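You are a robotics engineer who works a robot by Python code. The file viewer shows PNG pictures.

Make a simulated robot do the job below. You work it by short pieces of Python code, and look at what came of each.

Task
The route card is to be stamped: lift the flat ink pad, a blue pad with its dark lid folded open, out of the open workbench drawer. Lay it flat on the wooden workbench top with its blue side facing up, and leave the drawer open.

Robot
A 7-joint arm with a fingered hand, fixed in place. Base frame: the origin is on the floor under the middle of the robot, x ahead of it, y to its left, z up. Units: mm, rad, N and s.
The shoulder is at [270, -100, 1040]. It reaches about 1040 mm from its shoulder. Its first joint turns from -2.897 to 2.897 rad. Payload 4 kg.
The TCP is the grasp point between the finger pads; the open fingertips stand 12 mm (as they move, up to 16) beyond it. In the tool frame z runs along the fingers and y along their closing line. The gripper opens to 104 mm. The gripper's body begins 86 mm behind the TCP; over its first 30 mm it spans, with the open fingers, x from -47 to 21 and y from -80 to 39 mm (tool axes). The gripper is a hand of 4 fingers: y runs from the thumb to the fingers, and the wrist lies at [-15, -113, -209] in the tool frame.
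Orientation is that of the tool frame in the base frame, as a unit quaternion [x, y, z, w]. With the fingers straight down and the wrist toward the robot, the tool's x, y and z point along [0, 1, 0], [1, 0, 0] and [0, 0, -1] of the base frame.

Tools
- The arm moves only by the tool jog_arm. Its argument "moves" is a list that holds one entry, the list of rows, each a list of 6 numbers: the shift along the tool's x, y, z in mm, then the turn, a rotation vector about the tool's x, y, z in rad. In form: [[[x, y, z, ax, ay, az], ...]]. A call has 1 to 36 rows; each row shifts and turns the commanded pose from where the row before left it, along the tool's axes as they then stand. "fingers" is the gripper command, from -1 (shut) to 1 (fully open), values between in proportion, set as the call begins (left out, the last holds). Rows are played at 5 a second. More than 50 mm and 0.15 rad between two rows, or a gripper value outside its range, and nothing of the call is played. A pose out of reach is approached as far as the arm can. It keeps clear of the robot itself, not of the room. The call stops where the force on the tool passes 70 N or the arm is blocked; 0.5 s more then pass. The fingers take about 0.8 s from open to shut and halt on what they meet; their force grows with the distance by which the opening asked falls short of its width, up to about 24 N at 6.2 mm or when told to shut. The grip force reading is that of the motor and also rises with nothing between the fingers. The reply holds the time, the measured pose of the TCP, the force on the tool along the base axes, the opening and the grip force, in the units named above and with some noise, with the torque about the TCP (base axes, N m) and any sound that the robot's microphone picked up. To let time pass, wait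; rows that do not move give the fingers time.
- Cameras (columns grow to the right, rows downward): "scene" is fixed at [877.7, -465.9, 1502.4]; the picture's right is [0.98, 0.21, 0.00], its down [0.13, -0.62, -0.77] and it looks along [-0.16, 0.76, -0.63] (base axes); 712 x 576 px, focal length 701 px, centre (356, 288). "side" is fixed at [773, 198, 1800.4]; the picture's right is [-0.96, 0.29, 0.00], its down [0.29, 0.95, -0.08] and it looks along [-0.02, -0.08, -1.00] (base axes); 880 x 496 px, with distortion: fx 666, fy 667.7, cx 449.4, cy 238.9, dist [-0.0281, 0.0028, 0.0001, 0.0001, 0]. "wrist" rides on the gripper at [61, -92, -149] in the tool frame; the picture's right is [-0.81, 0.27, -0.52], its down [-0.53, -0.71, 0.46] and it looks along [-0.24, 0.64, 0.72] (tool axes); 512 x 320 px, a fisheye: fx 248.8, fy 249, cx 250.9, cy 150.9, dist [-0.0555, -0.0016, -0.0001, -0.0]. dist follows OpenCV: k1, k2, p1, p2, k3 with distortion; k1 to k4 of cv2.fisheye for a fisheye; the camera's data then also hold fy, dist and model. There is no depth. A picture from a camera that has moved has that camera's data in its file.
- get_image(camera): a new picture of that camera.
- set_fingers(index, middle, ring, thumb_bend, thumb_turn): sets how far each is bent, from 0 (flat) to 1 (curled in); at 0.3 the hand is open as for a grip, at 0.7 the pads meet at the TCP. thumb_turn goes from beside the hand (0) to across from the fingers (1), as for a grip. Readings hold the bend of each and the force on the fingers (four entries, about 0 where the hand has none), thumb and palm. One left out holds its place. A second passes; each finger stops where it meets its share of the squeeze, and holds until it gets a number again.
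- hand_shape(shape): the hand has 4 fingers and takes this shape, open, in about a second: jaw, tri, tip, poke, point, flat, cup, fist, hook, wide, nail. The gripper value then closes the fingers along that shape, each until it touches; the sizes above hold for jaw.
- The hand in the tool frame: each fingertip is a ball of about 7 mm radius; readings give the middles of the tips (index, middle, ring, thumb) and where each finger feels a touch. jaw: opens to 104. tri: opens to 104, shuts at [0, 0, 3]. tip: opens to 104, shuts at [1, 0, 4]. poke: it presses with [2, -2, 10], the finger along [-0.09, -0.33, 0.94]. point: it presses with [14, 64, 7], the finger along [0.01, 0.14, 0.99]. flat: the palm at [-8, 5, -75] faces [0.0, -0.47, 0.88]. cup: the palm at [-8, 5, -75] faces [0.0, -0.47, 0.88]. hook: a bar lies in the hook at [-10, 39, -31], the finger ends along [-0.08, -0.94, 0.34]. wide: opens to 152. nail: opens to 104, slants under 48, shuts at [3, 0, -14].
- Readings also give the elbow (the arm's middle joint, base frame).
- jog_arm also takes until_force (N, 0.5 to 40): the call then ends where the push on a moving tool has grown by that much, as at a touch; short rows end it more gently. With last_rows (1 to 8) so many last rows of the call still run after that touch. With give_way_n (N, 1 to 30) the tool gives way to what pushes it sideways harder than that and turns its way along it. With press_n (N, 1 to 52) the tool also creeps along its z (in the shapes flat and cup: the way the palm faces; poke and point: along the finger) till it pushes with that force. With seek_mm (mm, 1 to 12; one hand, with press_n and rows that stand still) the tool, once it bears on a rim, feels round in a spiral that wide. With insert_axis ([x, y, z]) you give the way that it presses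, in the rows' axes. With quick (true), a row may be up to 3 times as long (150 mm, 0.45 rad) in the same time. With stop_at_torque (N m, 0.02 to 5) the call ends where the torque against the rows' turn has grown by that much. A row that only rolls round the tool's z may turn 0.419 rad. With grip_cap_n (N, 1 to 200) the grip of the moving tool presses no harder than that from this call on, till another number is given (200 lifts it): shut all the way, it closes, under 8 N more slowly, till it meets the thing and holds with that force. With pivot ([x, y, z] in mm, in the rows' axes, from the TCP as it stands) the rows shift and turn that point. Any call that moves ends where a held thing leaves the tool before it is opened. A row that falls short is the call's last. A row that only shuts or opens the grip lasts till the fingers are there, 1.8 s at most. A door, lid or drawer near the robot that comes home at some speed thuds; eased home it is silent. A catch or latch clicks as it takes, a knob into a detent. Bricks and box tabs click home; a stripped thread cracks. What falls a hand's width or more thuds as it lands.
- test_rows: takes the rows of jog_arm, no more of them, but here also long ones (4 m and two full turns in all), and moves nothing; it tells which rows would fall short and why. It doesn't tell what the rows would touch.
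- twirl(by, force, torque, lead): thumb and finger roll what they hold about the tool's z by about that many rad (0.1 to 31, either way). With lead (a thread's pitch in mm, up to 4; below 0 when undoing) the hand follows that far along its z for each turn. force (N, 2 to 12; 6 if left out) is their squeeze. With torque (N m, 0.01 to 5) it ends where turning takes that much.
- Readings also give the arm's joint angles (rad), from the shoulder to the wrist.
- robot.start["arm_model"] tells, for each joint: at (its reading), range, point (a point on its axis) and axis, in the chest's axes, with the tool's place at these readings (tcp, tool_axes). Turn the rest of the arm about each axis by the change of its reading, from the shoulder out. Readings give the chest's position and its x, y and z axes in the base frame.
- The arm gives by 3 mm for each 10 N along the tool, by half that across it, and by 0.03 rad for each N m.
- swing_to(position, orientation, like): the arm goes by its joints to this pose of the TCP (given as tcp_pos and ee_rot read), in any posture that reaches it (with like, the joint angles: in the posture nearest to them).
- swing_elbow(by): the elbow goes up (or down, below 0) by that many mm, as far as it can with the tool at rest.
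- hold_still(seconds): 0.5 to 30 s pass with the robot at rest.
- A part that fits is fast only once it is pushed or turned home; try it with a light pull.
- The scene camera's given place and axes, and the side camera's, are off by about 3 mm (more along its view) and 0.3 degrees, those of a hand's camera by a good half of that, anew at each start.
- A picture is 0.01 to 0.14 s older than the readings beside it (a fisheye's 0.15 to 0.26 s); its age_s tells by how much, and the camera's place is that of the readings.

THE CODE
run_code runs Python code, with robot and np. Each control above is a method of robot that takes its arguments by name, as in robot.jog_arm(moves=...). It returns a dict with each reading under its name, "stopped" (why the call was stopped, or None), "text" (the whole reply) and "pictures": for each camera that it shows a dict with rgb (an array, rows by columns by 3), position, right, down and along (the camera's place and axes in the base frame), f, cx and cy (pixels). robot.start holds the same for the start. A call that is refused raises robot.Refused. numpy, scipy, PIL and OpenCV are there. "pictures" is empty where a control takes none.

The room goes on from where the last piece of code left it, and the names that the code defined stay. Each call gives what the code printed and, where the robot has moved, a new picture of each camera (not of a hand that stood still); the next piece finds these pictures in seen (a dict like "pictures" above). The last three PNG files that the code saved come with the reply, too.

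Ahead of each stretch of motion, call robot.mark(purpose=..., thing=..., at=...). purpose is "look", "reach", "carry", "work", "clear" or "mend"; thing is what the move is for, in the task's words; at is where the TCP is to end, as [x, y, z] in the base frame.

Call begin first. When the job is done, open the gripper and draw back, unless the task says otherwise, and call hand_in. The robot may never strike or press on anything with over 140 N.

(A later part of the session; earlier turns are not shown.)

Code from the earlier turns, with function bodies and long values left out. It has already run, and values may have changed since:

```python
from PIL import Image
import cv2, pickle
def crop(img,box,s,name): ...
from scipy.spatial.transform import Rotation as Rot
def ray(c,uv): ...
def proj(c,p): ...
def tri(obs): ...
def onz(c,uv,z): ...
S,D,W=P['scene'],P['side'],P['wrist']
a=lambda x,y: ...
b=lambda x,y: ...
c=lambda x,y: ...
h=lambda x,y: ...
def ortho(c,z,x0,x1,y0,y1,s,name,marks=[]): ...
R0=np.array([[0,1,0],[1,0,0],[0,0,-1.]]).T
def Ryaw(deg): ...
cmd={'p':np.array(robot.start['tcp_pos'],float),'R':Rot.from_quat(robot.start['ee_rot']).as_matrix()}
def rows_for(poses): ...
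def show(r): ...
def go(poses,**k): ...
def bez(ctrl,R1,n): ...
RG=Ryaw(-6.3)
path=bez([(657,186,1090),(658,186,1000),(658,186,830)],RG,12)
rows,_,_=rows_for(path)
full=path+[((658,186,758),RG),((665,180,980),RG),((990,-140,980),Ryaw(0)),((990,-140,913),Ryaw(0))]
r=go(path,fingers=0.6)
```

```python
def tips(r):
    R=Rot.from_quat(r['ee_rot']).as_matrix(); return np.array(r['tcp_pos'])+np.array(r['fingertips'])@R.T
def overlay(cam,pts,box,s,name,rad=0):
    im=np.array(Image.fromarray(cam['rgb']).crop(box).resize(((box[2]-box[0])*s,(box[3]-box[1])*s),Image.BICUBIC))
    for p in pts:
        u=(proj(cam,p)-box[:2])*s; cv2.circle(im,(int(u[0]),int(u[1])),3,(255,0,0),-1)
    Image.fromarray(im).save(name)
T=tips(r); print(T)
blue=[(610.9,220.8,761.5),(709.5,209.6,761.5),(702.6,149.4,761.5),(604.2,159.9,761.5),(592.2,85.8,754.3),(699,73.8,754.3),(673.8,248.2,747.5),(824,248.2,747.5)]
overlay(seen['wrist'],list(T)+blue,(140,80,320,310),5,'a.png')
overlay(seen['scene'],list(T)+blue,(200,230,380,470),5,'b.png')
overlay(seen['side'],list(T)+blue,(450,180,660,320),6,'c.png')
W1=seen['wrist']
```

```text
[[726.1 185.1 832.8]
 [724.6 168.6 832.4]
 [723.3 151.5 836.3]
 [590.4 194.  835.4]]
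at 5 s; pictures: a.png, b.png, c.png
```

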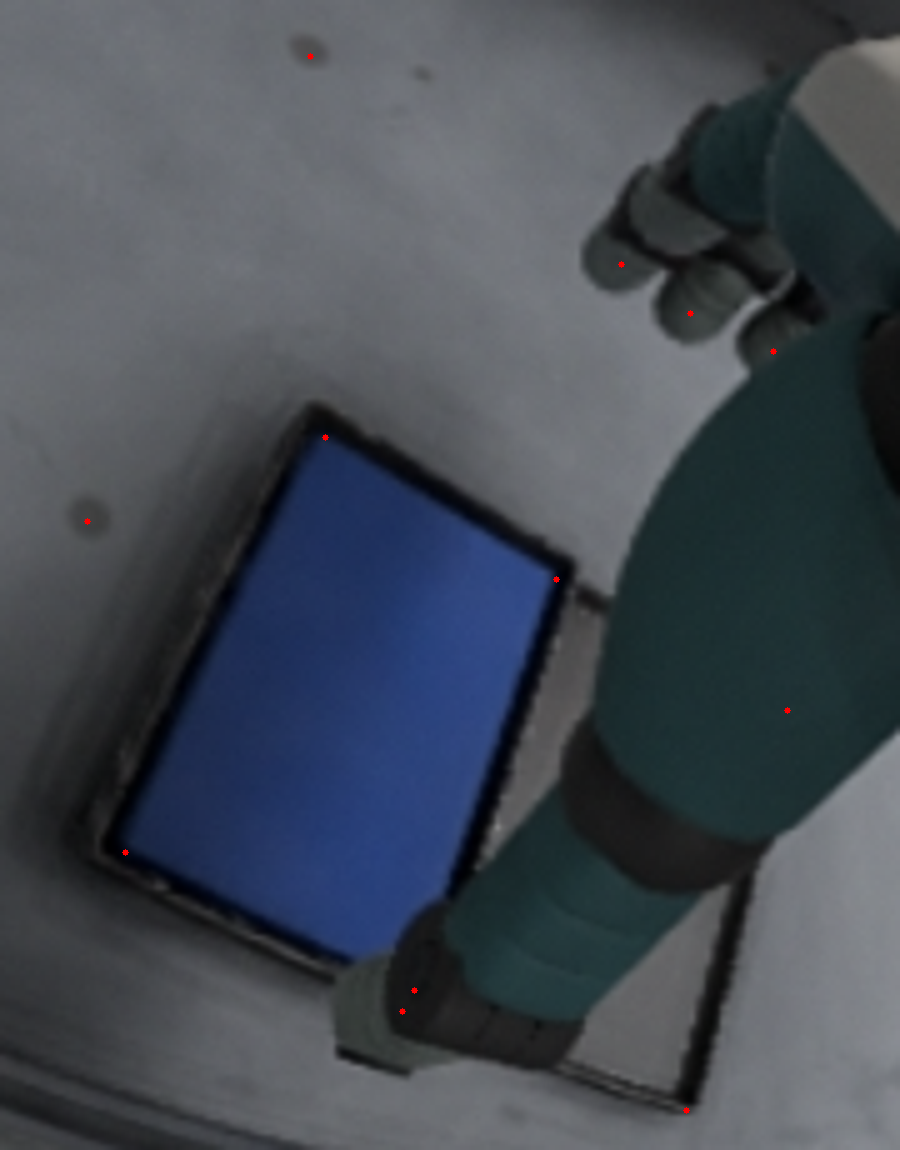

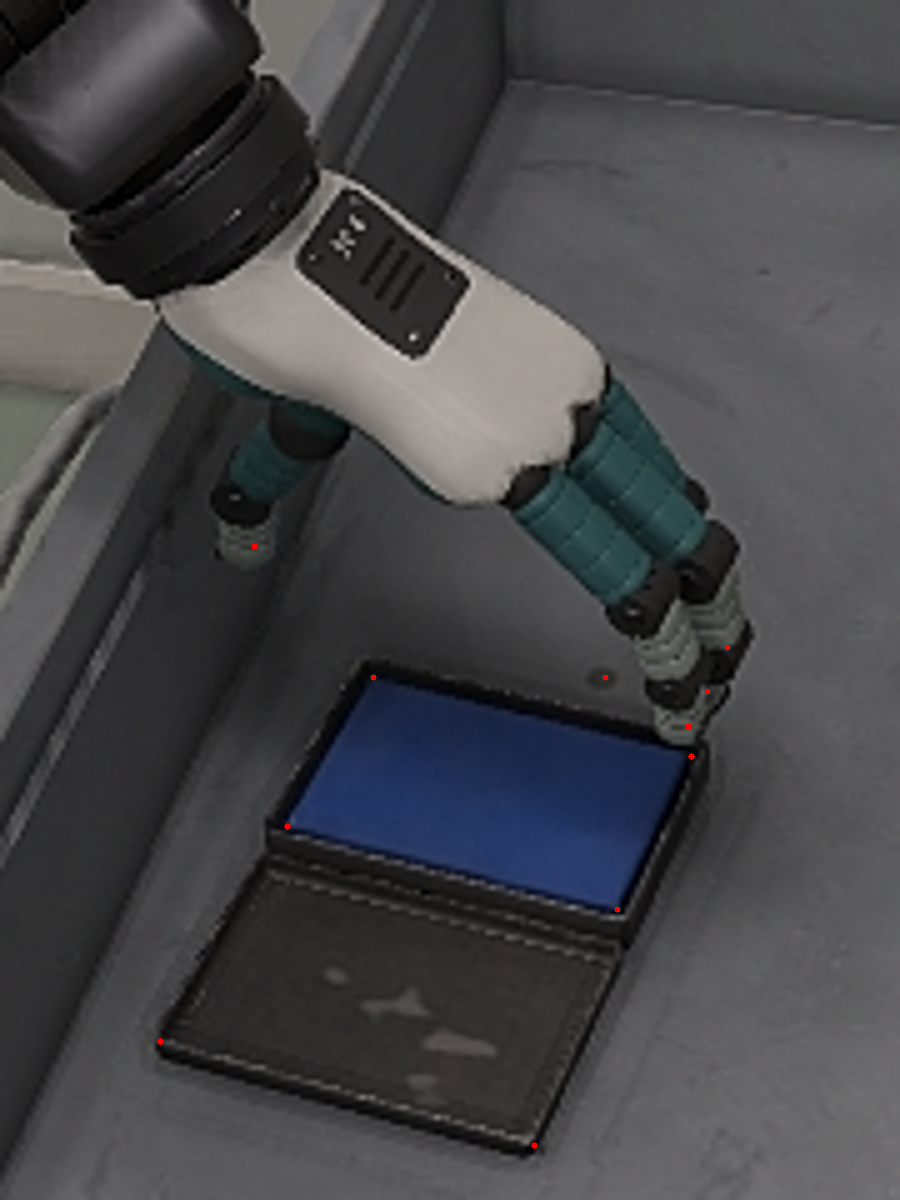

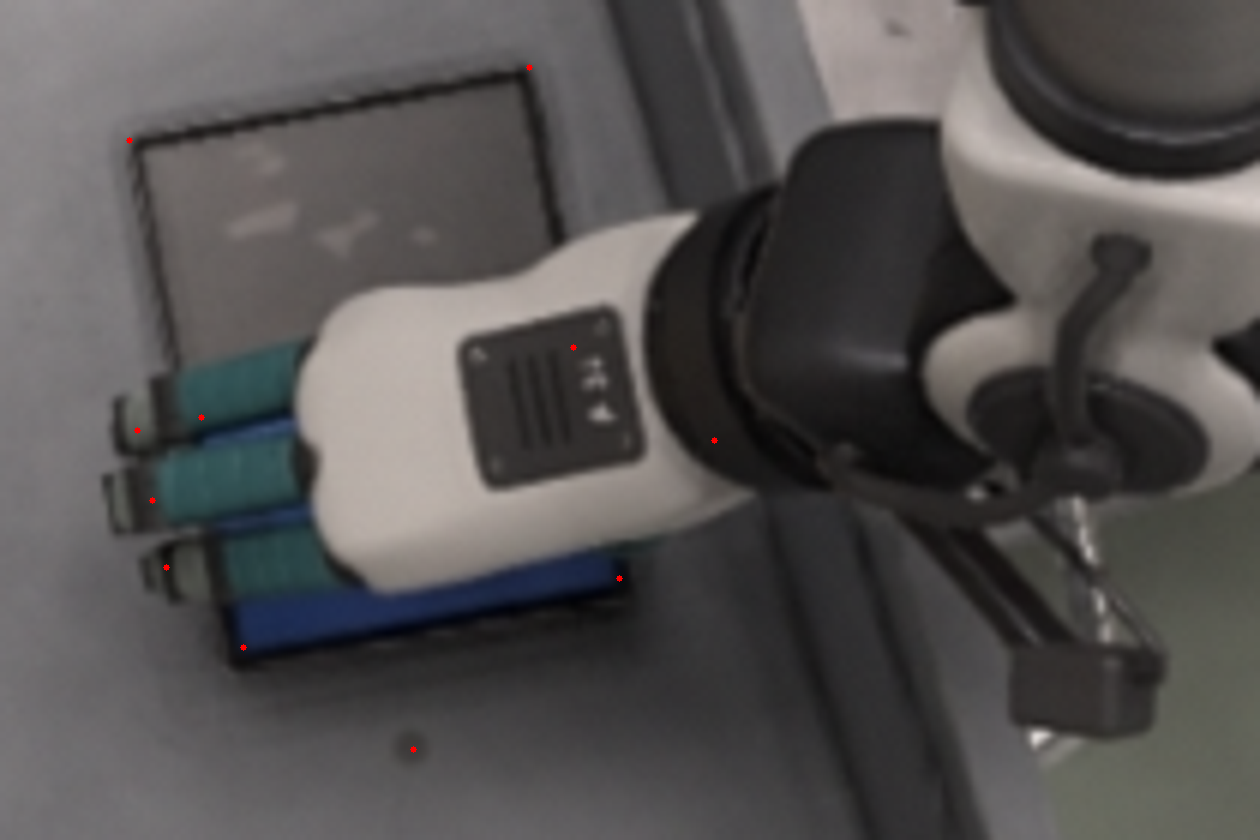

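```python
print(tri([(W1,(140+89/5,80+517/5)),(W,c(182,187)),(S,a(803,125)),(D,(518.3,305.3))]))
print(tri([(W1,(140+89/5,80+517/5)),(W,c(182,187))]))
gx,gy=656.5,185.8
r=go([((657.3,185.9,812),RG),((gx,gy,790),RG),((gx,gy,774),RG)])
if not r['stopped']:
    r=go([((gx,gy,z),RG) for z in (769,764,760,757,755,753,751,749)],until_force=2.5)
print(tips(r))
```

```text
(array([674.2, 247.5, 748.1]), array([0.8, 1.2, 1.3, 1.1]))
(array([678.4, 247.7, 738.6]), array([0.4, 0.4]))
t: 6.1
tcp_pos: [656.3, 187.3, 774.9]
ee_rot: [0.745, 0.667, -0.001, 0.001]
force: [-0.5, -0.4, 0.7]
wrist_torque: [0.01, 0.03, -0.03]
gripper_width: 121.7
gripper_force: 0.1
shape: wide
bend: [0.26, 0.25, 0.24, 0.0, 1.0]
finger forces: [0.0, 0.0, 0.1, 0.0, 0.0, 0.1]
fingertips: [[5.7, 67.3, -1.4], [-10.8, 67.6, -1.0], [-28.0, 68.2, -4.8], [-0.4, -68.6, -4.0]]
joint angles: [-0.298, 0.764, 0.595, 2.318, -1.96, 0.916, 2.658]
elbow: [568.3, 14.4, 1324.6]
joints allow a turn about the tool's z of: [3.316, -4.363]
chest position: [270.5, 0.7, 1039.2]
chest axes: [[1.0, -0.0001, -0.0017], [0.0001, 1.0, 0.0001], [0.0017, -0.0001, 1.0]]
t: 7.9
tcp_pos: [655.3, 185.9, 758.0]
ee_rot: [0.745, 0.667, -0.003, -0.001]
force: [-0.3, -0.1, 3.0]
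wrist_torque: [0.04, 0.16, -0.03]
gripper_width: 121.2
gripper_force: 0.1
shape: wide
bend: [0.26, 0.25, 0.24, 0.01, 0.98]
finger forces: [0.0, 0.1, 0.0, 0.0, 2.4, 0.0]
fingertips: [[5.7, 67.3, -1.4], [-10.8, 67.6, -1.0], [-28.0, 68.2, -4.8], [1.1, -68.9, -4.2]]
touch: [-, -, -, [1.5, -67.0, 2.3]]
joint angles: [-0.304, 0.812, 0.585, 2.311, -2.0, 0.932, 2.69]
elbow: [578.8, 20.4, 1307.7]
joints allow a turn about the tool's z of: [3.316, -4.363]
chest position: [270.5, 0.7, 1039.3]
chest axes: [[1.0, 0.0, -0.0017], [0.0, 1.0, 0.0001], [0.0017, -0.0001, 1.0]]
stopped in row 7: the force on the tool changed by as much as was asked; the commanded pose now lies on the row's line, as far along as the tool got
[[722.8 184.2 759. ]
 [721.3 167.7 758.7]
 [720.  150.6 762.5]
 [587.  194.6 762.6]]
at 8 s; pictures: scene, wrist, side
```

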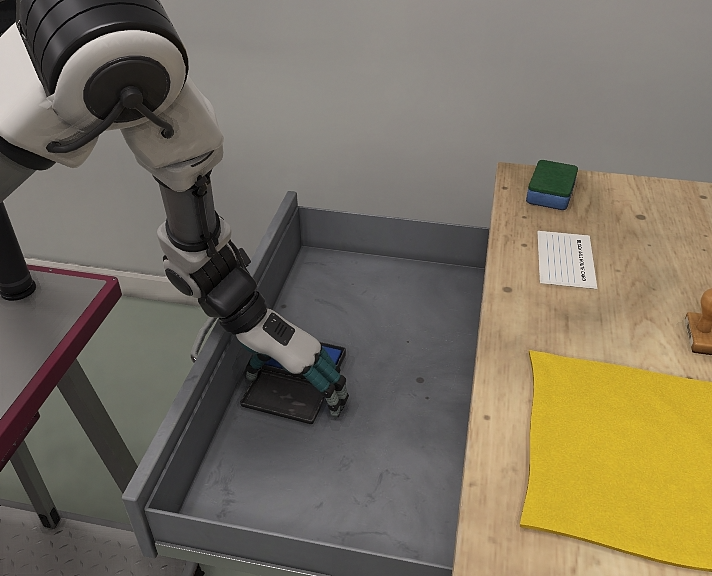

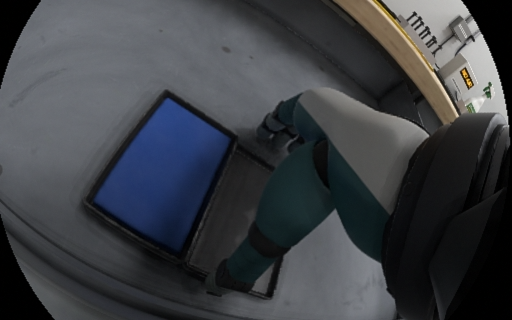

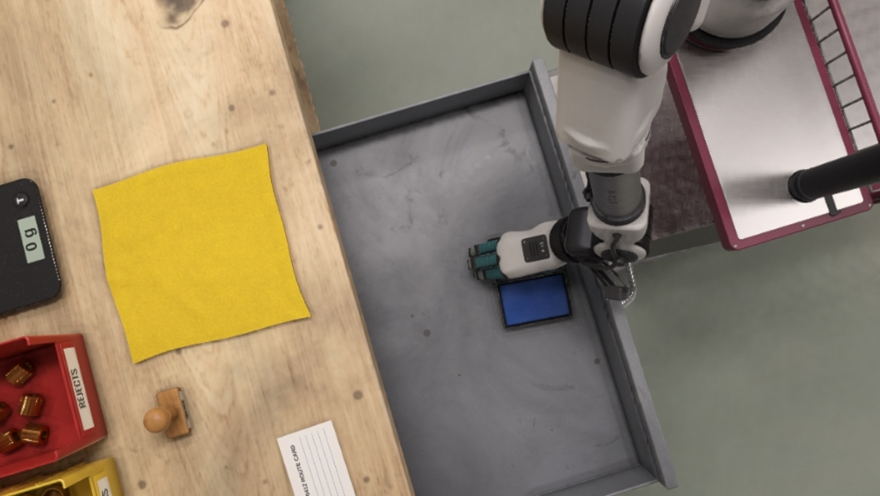

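```python
S2,D2,W2=seen['scene'],seen['side'],seen['wrist']
crop(S2['rgb'],(225,325,365,435),8,'a.png')
crop(D2['rgb'],(470,240,600,345),8,'b.png')
crop(W2['rgb'],(70,75,310,315),5,'c.png')
```

```text
at 8 s; pictures: a.png, b.png, c.png
```

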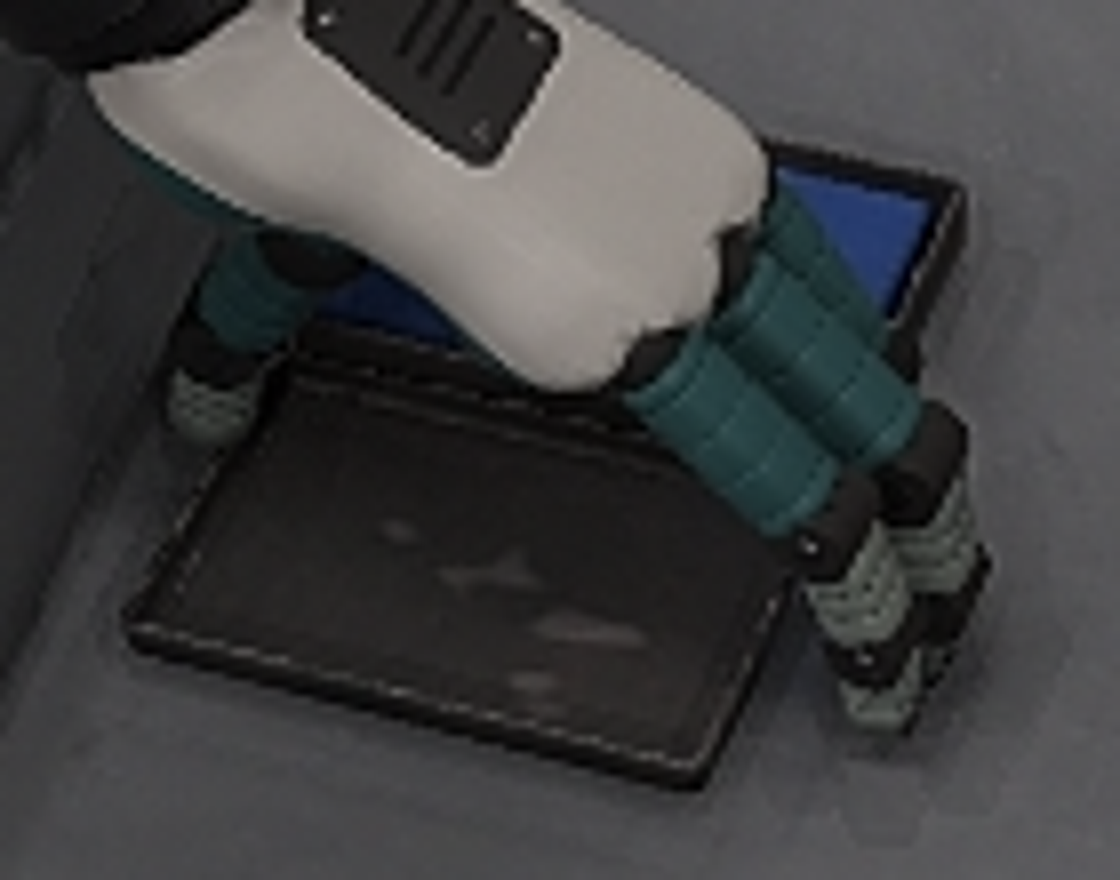

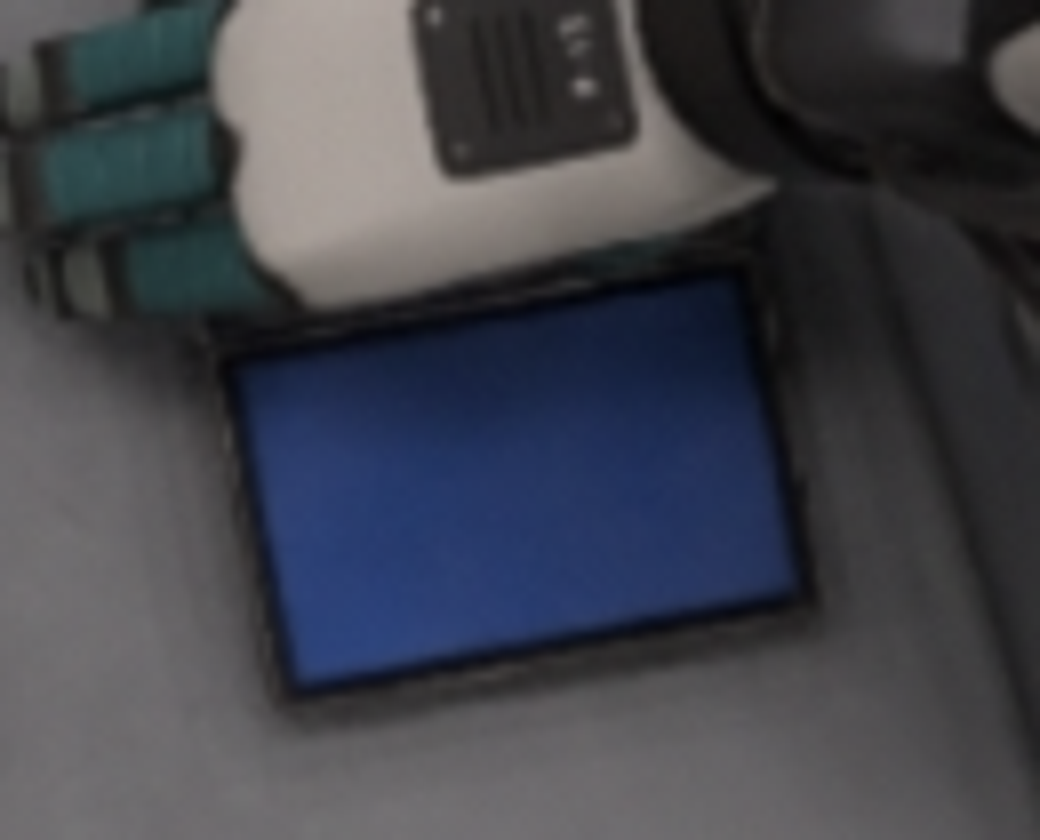

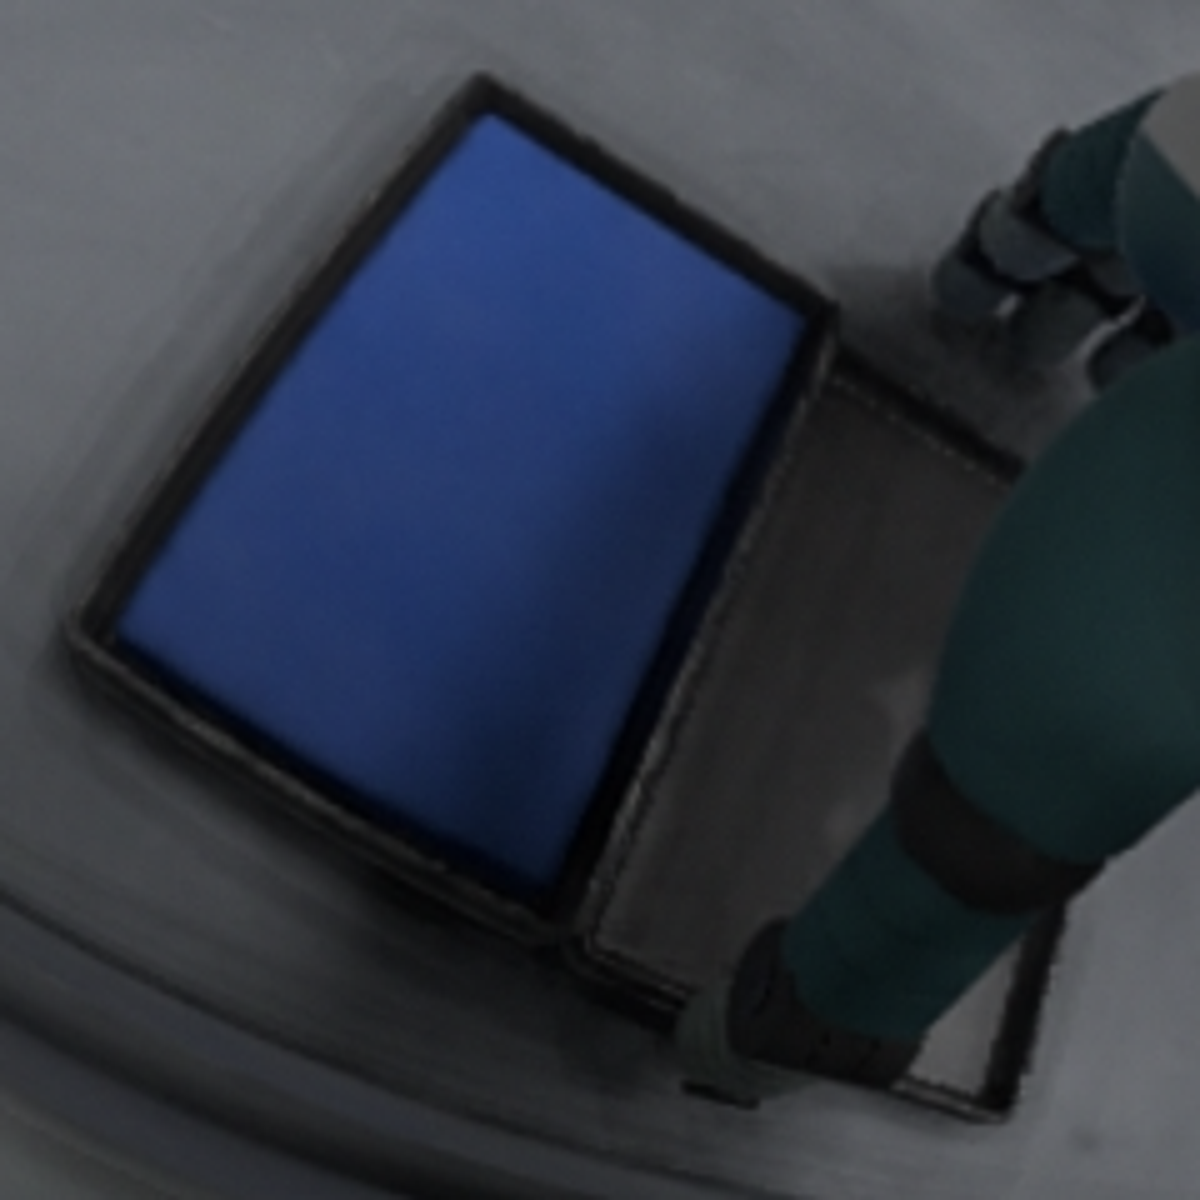

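```python
a2=lambda x,y:(225+x/8,325+y/8)
b2=lambda x,y:(470+x/8,240+y/8)
c2=lambda x,y:(70+x/5,75+y/5)
B=[]
for k,obs in {'+x+y':[(S2,a2(932,203)),(D2,b2(297,690)),(W2,c2(488,112))],
 '-x+y':[(D2,b2(800,593)),(W2,c2(116,633))],
 '+x-y':[(D2,b2(237,370)),(W2,c2(806,318))],
 '-x-y':[(D2,b2(735,273)),(W2,c2(543,888))],
 'lid-x-y':[(S2,a2(125,625)),(W2,c2(1010,1117))]}.items():
    p,e=tri(obs); print(k,p,e,[onz(cc,uv,761.5) for cc,uv in obs]); B.append(p)
B=np.array(B); print('centre',B[:4].mean(0))
for i,j in((0,1),(2,3)): d=B[i]-B[j]; print(np.degrees(np.arctan2(d[1],d[0])),np.linalg.norm(d))
for i,j in((0,2),(1,3)): d=B[i]-B[j]; print(np.degrees(np.arctan2(d[1],d[0]))-90,np.linalg.norm(d))
print(onz(S2,a2(700,775),754.3),onz(S2,a2(125,625),754.3))
for n,uv in {'o+x+y':(480,72),'o-x+y':(62,630),'o+x-y':(838,305),'o-x-y':(555,938)}.items(): print(n,onz(W2,c2(*uv),761))
```

```text
+x+y [701.3 272.6 761.7] [1.4 1.4 0.6] [array([700. , 272.2, 761.5]), array([702.3, 273.5, 761.5]), array([701.8, 272.1, 761.5])]
-x+y [603.3 283.3 760.3] [0.8 0.8] [array([603.3, 283.9, 761.5]), array([603.2, 282.3, 761.5])]
+x-y [695.5 211.5 761.9] [0.3 0.3] [array([695.3, 211.2, 761.5]), array([695.9, 211.6, 761.5])]
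-x-y [597.2 221.9 761.3] [0.8 0.8] [array([596.8, 221.3, 761.5]), array([597.6, 222.6, 761.5])]
lid-x-y [584.6 145.8 756.1] [1. 1.] [array([585.8, 141.2, 761.5]), array([585. , 150.1, 761.5])]
centre [649.3 247.3 761.3]
-6.235610236765802 98.56146224625725
-6.056588007027208 98.77751387339899
-5.436322972046895 61.35853343560065
-5.648573215021514 61.672538029806425
[690.3 135.2 754.3] [583.  147.1 754.3]
o+x+y [709. 277. 761.]
o-x+y [600.1 288.8 761. ]
o+x-y [702.1 206.9 761. ]
o-x-y [592.2 219.3 761. ]
at 8 s; pictures: none, as the robot has not moved
```

```python
cmd['p']=np.array([656.5,185.8,757.0]); cmd['R']=RG
RG=Ryaw(-6.0)
robot.mark(purpose='mend',thing='ink pad',at=[650,248,757])
r=go([((656.2,186.5,768),RG),((655,198,776),RG),((652.5,220,778),RG),((650.3,240,777),RG),((649.7,247.5,774),RG)])
print(tips(r))
overlay(r['pictures']['wrist'],list(tips(r))+list(B),(90,80,330,320),4,'a.png')
```

```text
t: 9.3
tcp_pos: [647.9, 247.8, 773.6]
ee_rot: [0.745, 0.668, -0.003, 0.001]
force: [0.2, -0.6, -0.7]
wrist_torque: [0.04, 0.02, -0.02]
gripper_width: 121.2
gripper_force: 0.1
shape: wide
bend: [0.26, 0.25, 0.24, 0.0, 0.99]
finger forces: [0.0, 0.1, 0.1, 0.1, 0.0, 0.0]
fingertips: [[5.7, 67.3, -1.4], [-10.8, 67.6, -1.0], [-28.0, 68.2, -4.8], [-0.2, -69.1, -4.3]]
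joint angles: [-0.405, 0.813, 0.623, 2.194, -1.826, 0.958, 2.588]
elbow: [564.5, 52.3, 1307.1]
joints allow a turn about the tool's z of: [3.142, -4.363]
chest position: [270.5, 0.9, 1039.2]
chest axes: [[1.0, -0.0002, -0.0017], [0.0002, 1.0, -0.0001], [0.0017, 0.0001, 1.0]]
[[715.4 246.2 774.8]
 [713.9 229.7 774.5]
 [712.7 212.6 778.4]
 [579.2 255.1 778.1]]
Traceback (most recent call last):
  File "code10", line 7, in <module>
    overlay(r['pictures']['wrist'],list(tips(r))+list(B),(90,80,330,320),4,'a.png')
            ~~~~~~~~~~~~~^^^^^^^^^
KeyError: 'wrist'
at 9 s; pictures: scene, wrist, side
```

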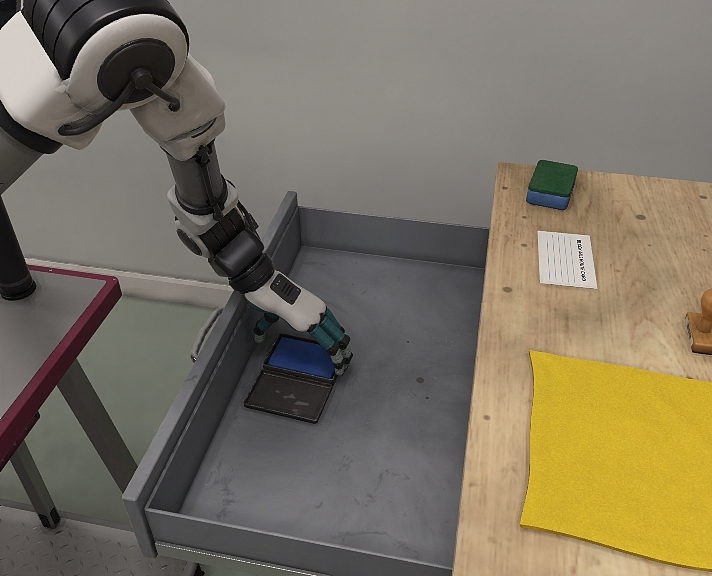

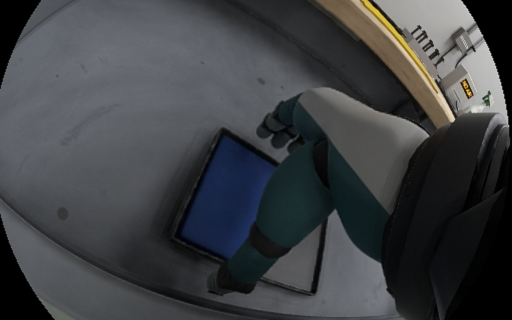

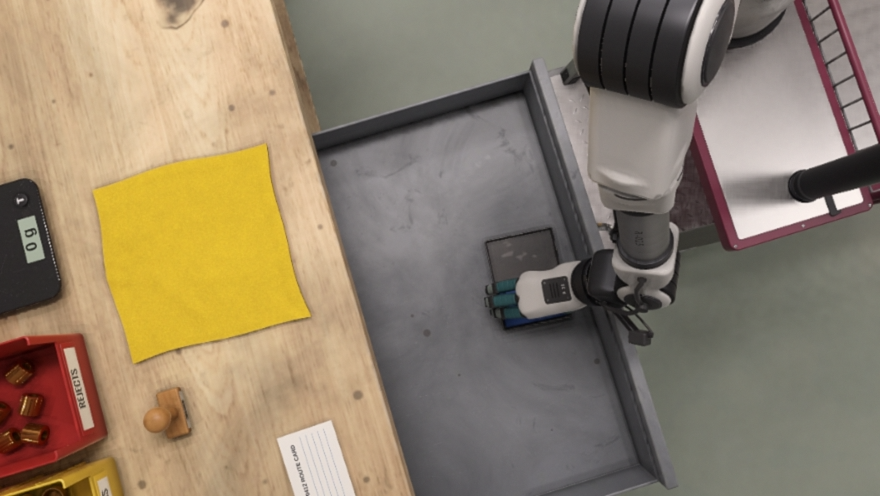

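```python
S3,D3,W3=seen['scene'],seen['side'],seen['wrist']
overlay(S3,list(tips(r))+list(B),(225,315,365,435),8,'a.png')
overlay(D3,list(B),(470,215,600,345),8,'b.png')
overlay(W3,list(tips(r))+list(B),(150,100,350,315),5,'c.png')
```

```text
at 9 s; pictures: a.png, b.png, c.png
```

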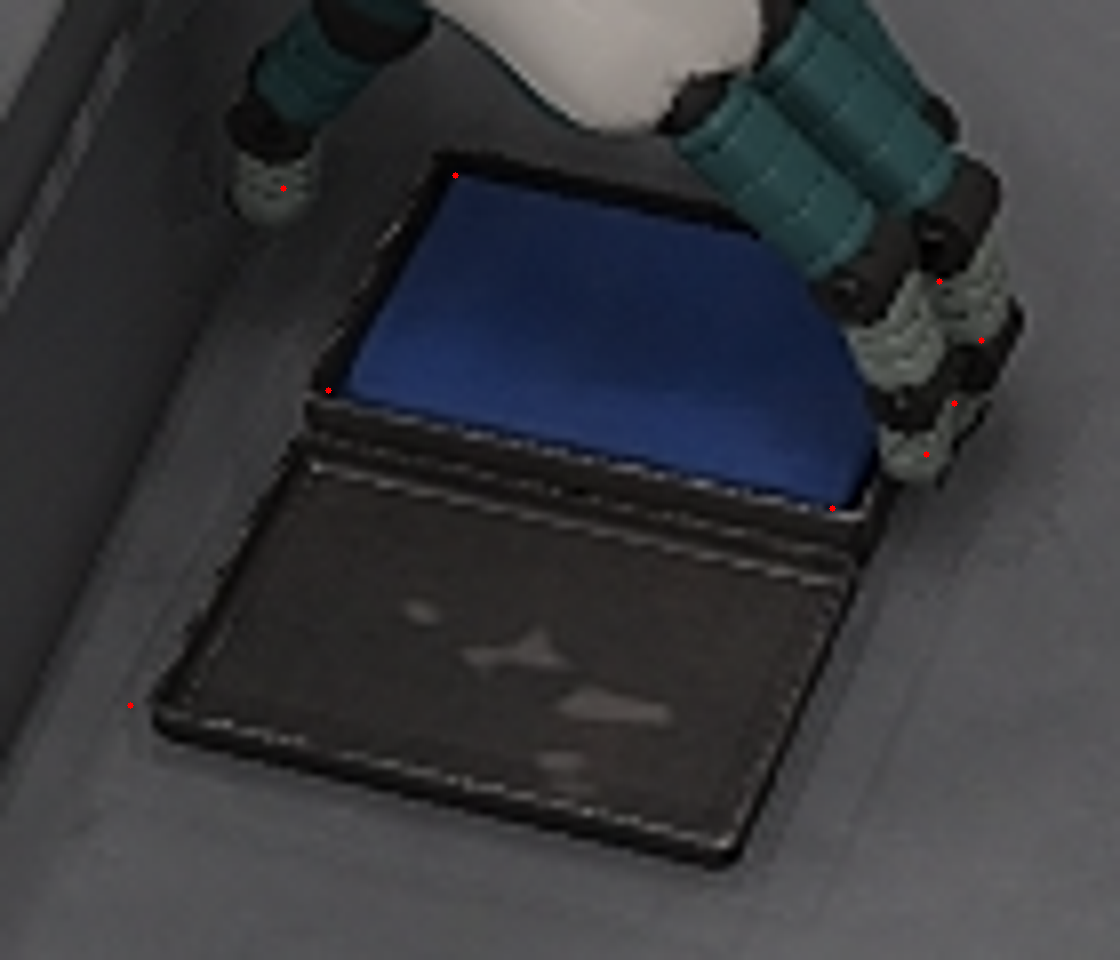

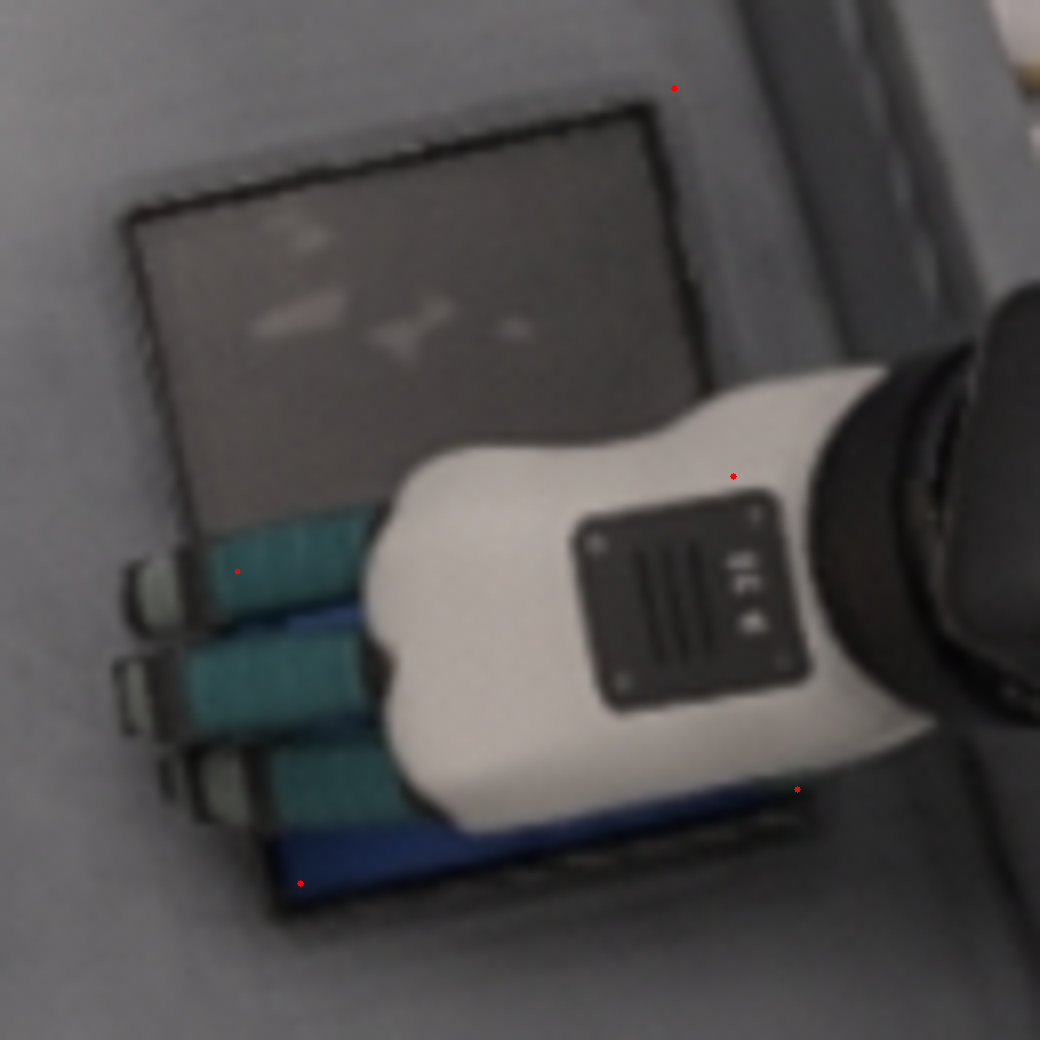

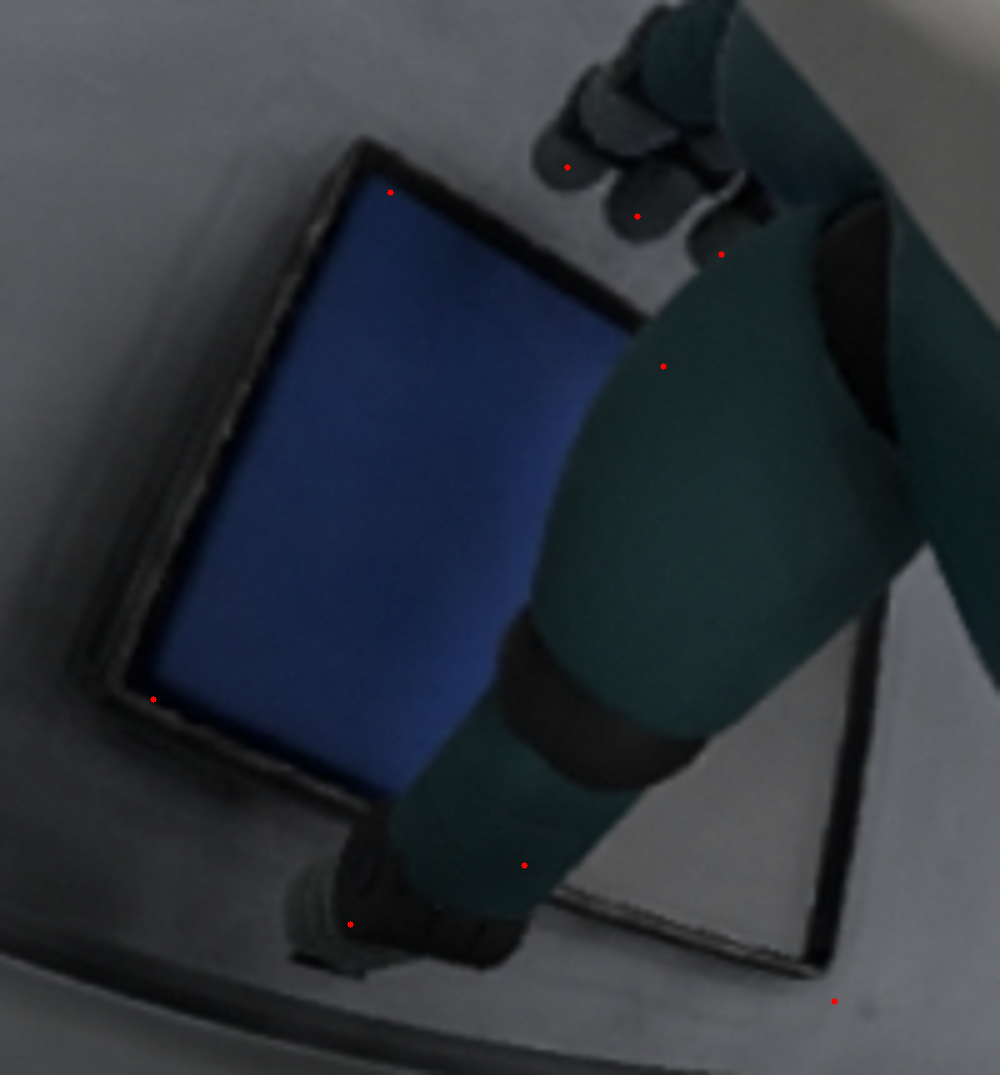

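```python
a3=lambda x,y:(225+x/8,315+y/8)
b3=lambda x,y:(470+x/8,215+y/8)
c3=lambda x,y:(150+x/5,100+y/5)
pp={}
pp['+x+y']=tri([(D3,b3(290,897)),(W3,c3(372,175))])
pp['-x+y']=tri([(S3,a3(458,180)),(W3,c3(148,678))])
pp['lid-x-y']=tri([(S3,a3(153,706)),(D3,b3(652,100)),(W3,c3(828,975))])
pp['lid+x-y']=tri([(S3,a3(738,850)),(D3,b3(120,215))])
for k,v in pp.items(): print(k,*v)
q1=onz(S3,a3(342,392),761.5); q2=onz(S3,a3(845,509),761.5); print(q1,q2)
print('S bias ref',onz(S,a(297,360),761.5),onz(S,a(828,497),761.5))
for u,v in((pp['+x+y'][0],pp['-x+y'][0]),(q2,q1),(pp['lid+x-y'][0],pp['lid-x-y'][0])):
    d=u-v; print(np.degrees(np.arctan2(d[1],d[0])),np.linalg.norm(d))
print((pp['+x+y'][0]+pp['-x+y'][0]+q1+q2)/4)
print([onz(W3,c3(*uv),761) for uv in[(362,135),(105,690)]])
```

```text
+x+y [704.2 275.4 759.7] [0.9 0.9]
-x+y [604.9 284.1 759.2] [1.4 1.4]
lid-x-y [589.2 147.1 755.1] [1.  0.3 0.9]
lid+x-y [696.3 138.1 753.6] [0. 0.]
[599.8 221.8 761.5] [697.5 212.2 761.5]
S bias ref [603.6 160.3 761.5] [702.6 149.1 761.5]
-4.991864529932718 99.71085143945132
-5.580516753889434 98.13536711757989
-4.775865993856465 107.50651760727027
[651.6 248.4 760.5]
[array([710.6, 280.8, 761. ]), array([601.7, 290.3, 761. ])]
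at 9 s; pictures: none, as the robot has not moved
```

```python
RG=Ryaw(-5.0); gx,gy=653.8,249
robot.mark(purpose='reach',thing='ink pad',at=[652,249,756])
r=go([((gx,gy,z),RG) for z in (771,766,761,757,755,753,751,749)],until_force=2.5)
print(tips(r))
```

```text
t: 11.6
tcp_pos: [653.8, 249.4, 753.2]
ee_rot: [0.739, 0.673, -0.002, 0.002]
force: [0.1, 0.4, 0.5]
wrist_torque: [-0.01, -0.04, 0.01]
gripper_width: 121.0
gripper_force: 0.0
shape: wide
bend: [0.26, 0.25, 0.24, 0.0, 0.99]
finger forces: [0.0, 0.2, 0.1, 0.0, 0.0, 0.1]
fingertips: [[5.7, 67.3, -1.4], [-10.8, 67.6, -1.0], [-28.0, 68.2, -4.8], [-0.2, -69.1, -4.3]]
joint angles: [-0.412, 0.864, 0.6, 2.178, -1.887, 0.96, 2.611]
elbow: [576.5, 61.1, 1292.2]
joints allow a turn about the tool's z of: [3.142, -4.538]
chest position: [270.5, 0.9, 1039.2]
chest axes: [[1.0, 0.0, -0.0017], [0.0, 1.0, -0.0001], [0.0017, 0.0001, 1.0]]
stopped in row 8: the force on the tool changed by as much as was asked; the commanded pose now lies on the row's line, as far along as the tool got
[[721.3 248.8 754.6]
 [720.1 232.3 754.3]
 [719.1 215.2 758.2]
 [585.  255.7 757.5]]
at 12 s; pictures: scene, wrist, side
```

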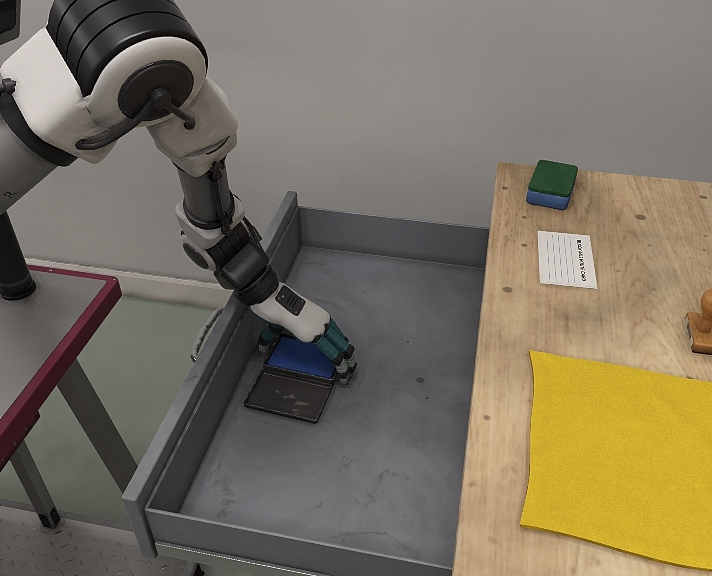

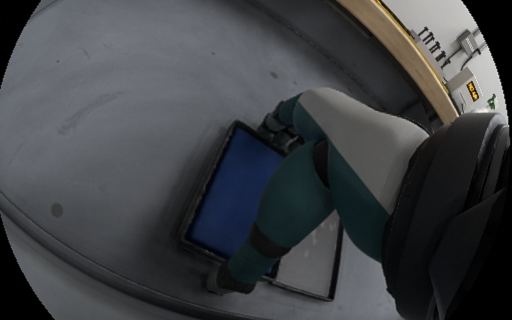

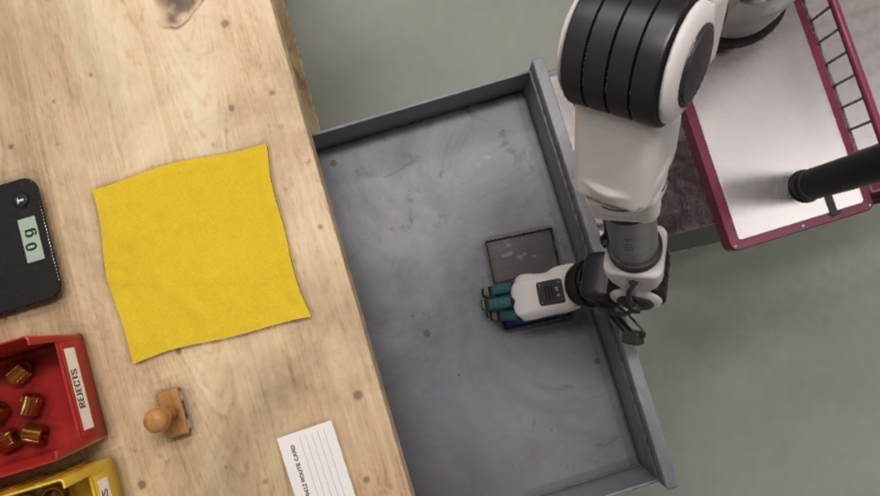

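```python
p=cmd['p'].copy()
r=go([(p+[-0.7,0,1.8],RG),(p+[-1,0,3],RG)]+[(p+[-1,0,3],RG)]*3,fingers=0.26,grip_cap_n=15)
print(tips(r))
```

```text
t: 12.9
tcp_pos: [652.7, 248.9, 757.9]
ee_rot: [0.739, 0.674, -0.001, 0.001]
force: [0.3, -0.2, 5.0]
mean force: [0.23, -0.14, 4.8]
wrist_torque: [0.01, -0.01, 0.05]
gripper_width: 104.6
gripper_force: 14.8
shape: wide
bend: [0.29, 0.3, 0.31, 0.26, 0.97]
finger forces: [10.6, 4.4, 3.3, 0.1, 17.5, 0.0]
fingertips: [[7.0, 59.8, 2.0], [-11.0, 59.6, 4.3], [-27.7, 58.3, 0.5], [-0.5, -64.1, 0.4]]
touch: [[7.6, 53.4, -5.6], [-9.9, 57.3, 7.0], [-27.7, 52.8, -0.5], [0.3, -56.9, -5.4]]
joint angles: [-0.408, 0.852, 0.606, 2.182, -1.878, 0.958, 2.606]
elbow: [574.9, 56.7, 1293.0]
joints allow a turn about the tool's z of: [3.142, -4.538]
chest position: [270.4, 0.8, 1039.3]
chest axes: [[1.0, 0.0, -0.0016], [0.0, 1.0, 0.0], [0.0016, 0.0, 1.0]]
[[712.9 250.4 755.9]
 [711.  232.5 753.6]
 [708.2 216.  757.5]
 [588.8 254.3 757.5]]
at 13 s; pictures: scene, wrist, side
```

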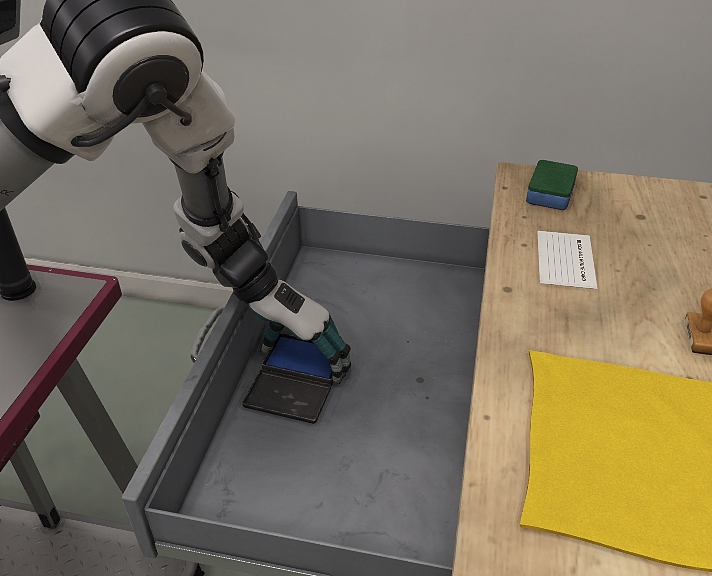

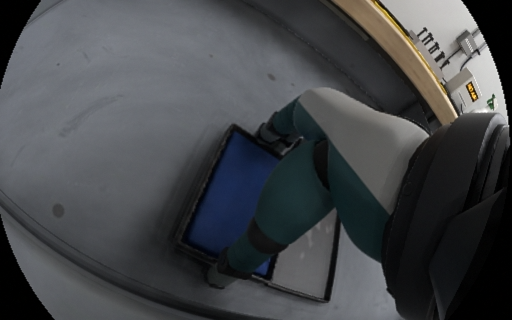

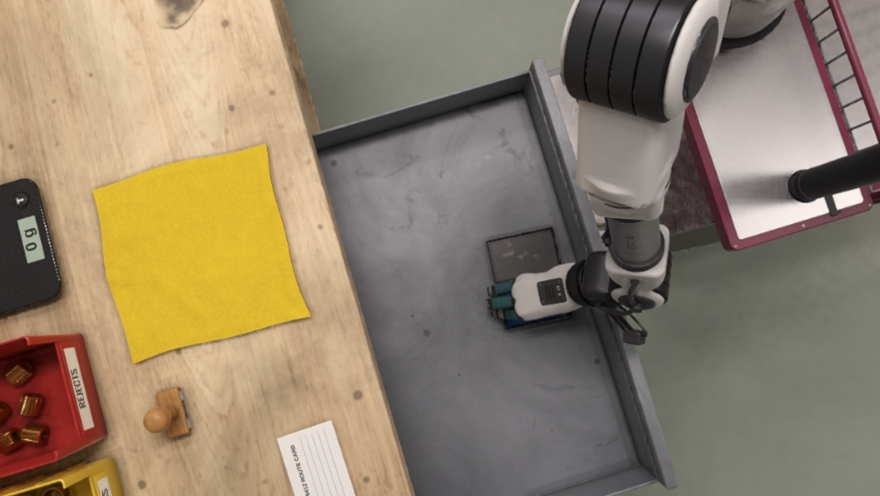

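```python
robot.mark(purpose='carry',thing='ink pad',at=[1000,-140,914])
p=cmd['p'].copy()
r=go([(p+d,RG) for d in ([0,0,4],[0.5,0,11],[2,0,21],[4,0,33],[6,0,44])])
print(tips(r))
```

```text
t: 14.4
tcp_pos: [658.6, 250.2, 799.0]
ee_rot: [0.739, 0.673, -0.003, 0.001]
force: [-1.0, -0.3, -0.7]
wrist_torque: [-0.01, -0.03, -0.01]
gripper_width: 103.2
gripper_force: 14.8
shape: wide
bend: [0.29, 0.31, 0.32, 0.19, 0.97]
finger forces: [10.1, 3.1, 4.0, 0.1, 16.3, 0.0]
fingertips: [[7.0, 59.8, 2.0], [-10.6, 58.3, 4.3], [-27.7, 58.3, 0.5], [-0.5, -64.1, 0.4]]
touch: [[6.4, 52.6, -3.3], [-11.2, 53.4, 3.9], [-27.8, 53.6, 0.1], [1.1, -56.8, -2.7]]
joint angles: [-0.379, 0.754, 0.637, 2.185, -1.775, 0.92, 2.503]
elbow: [553.2, 36.8, 1329.8]
joints allow a turn about the tool's z of: [3.142, -4.189]
chest position: [270.5, 0.9, 1039.2]
chest axes: [[1.0, 0.0, -0.0017], [0.0, 1.0, -0.0001], [0.0017, 0.0001, 1.0]]
[[718.8 251.6 796.8]
 [715.6 234.2 794.6]
 [714.1 217.2 798.5]
 [594.7 255.7 798.8]]
at 14 s; pictures: scene, wrist, side
```

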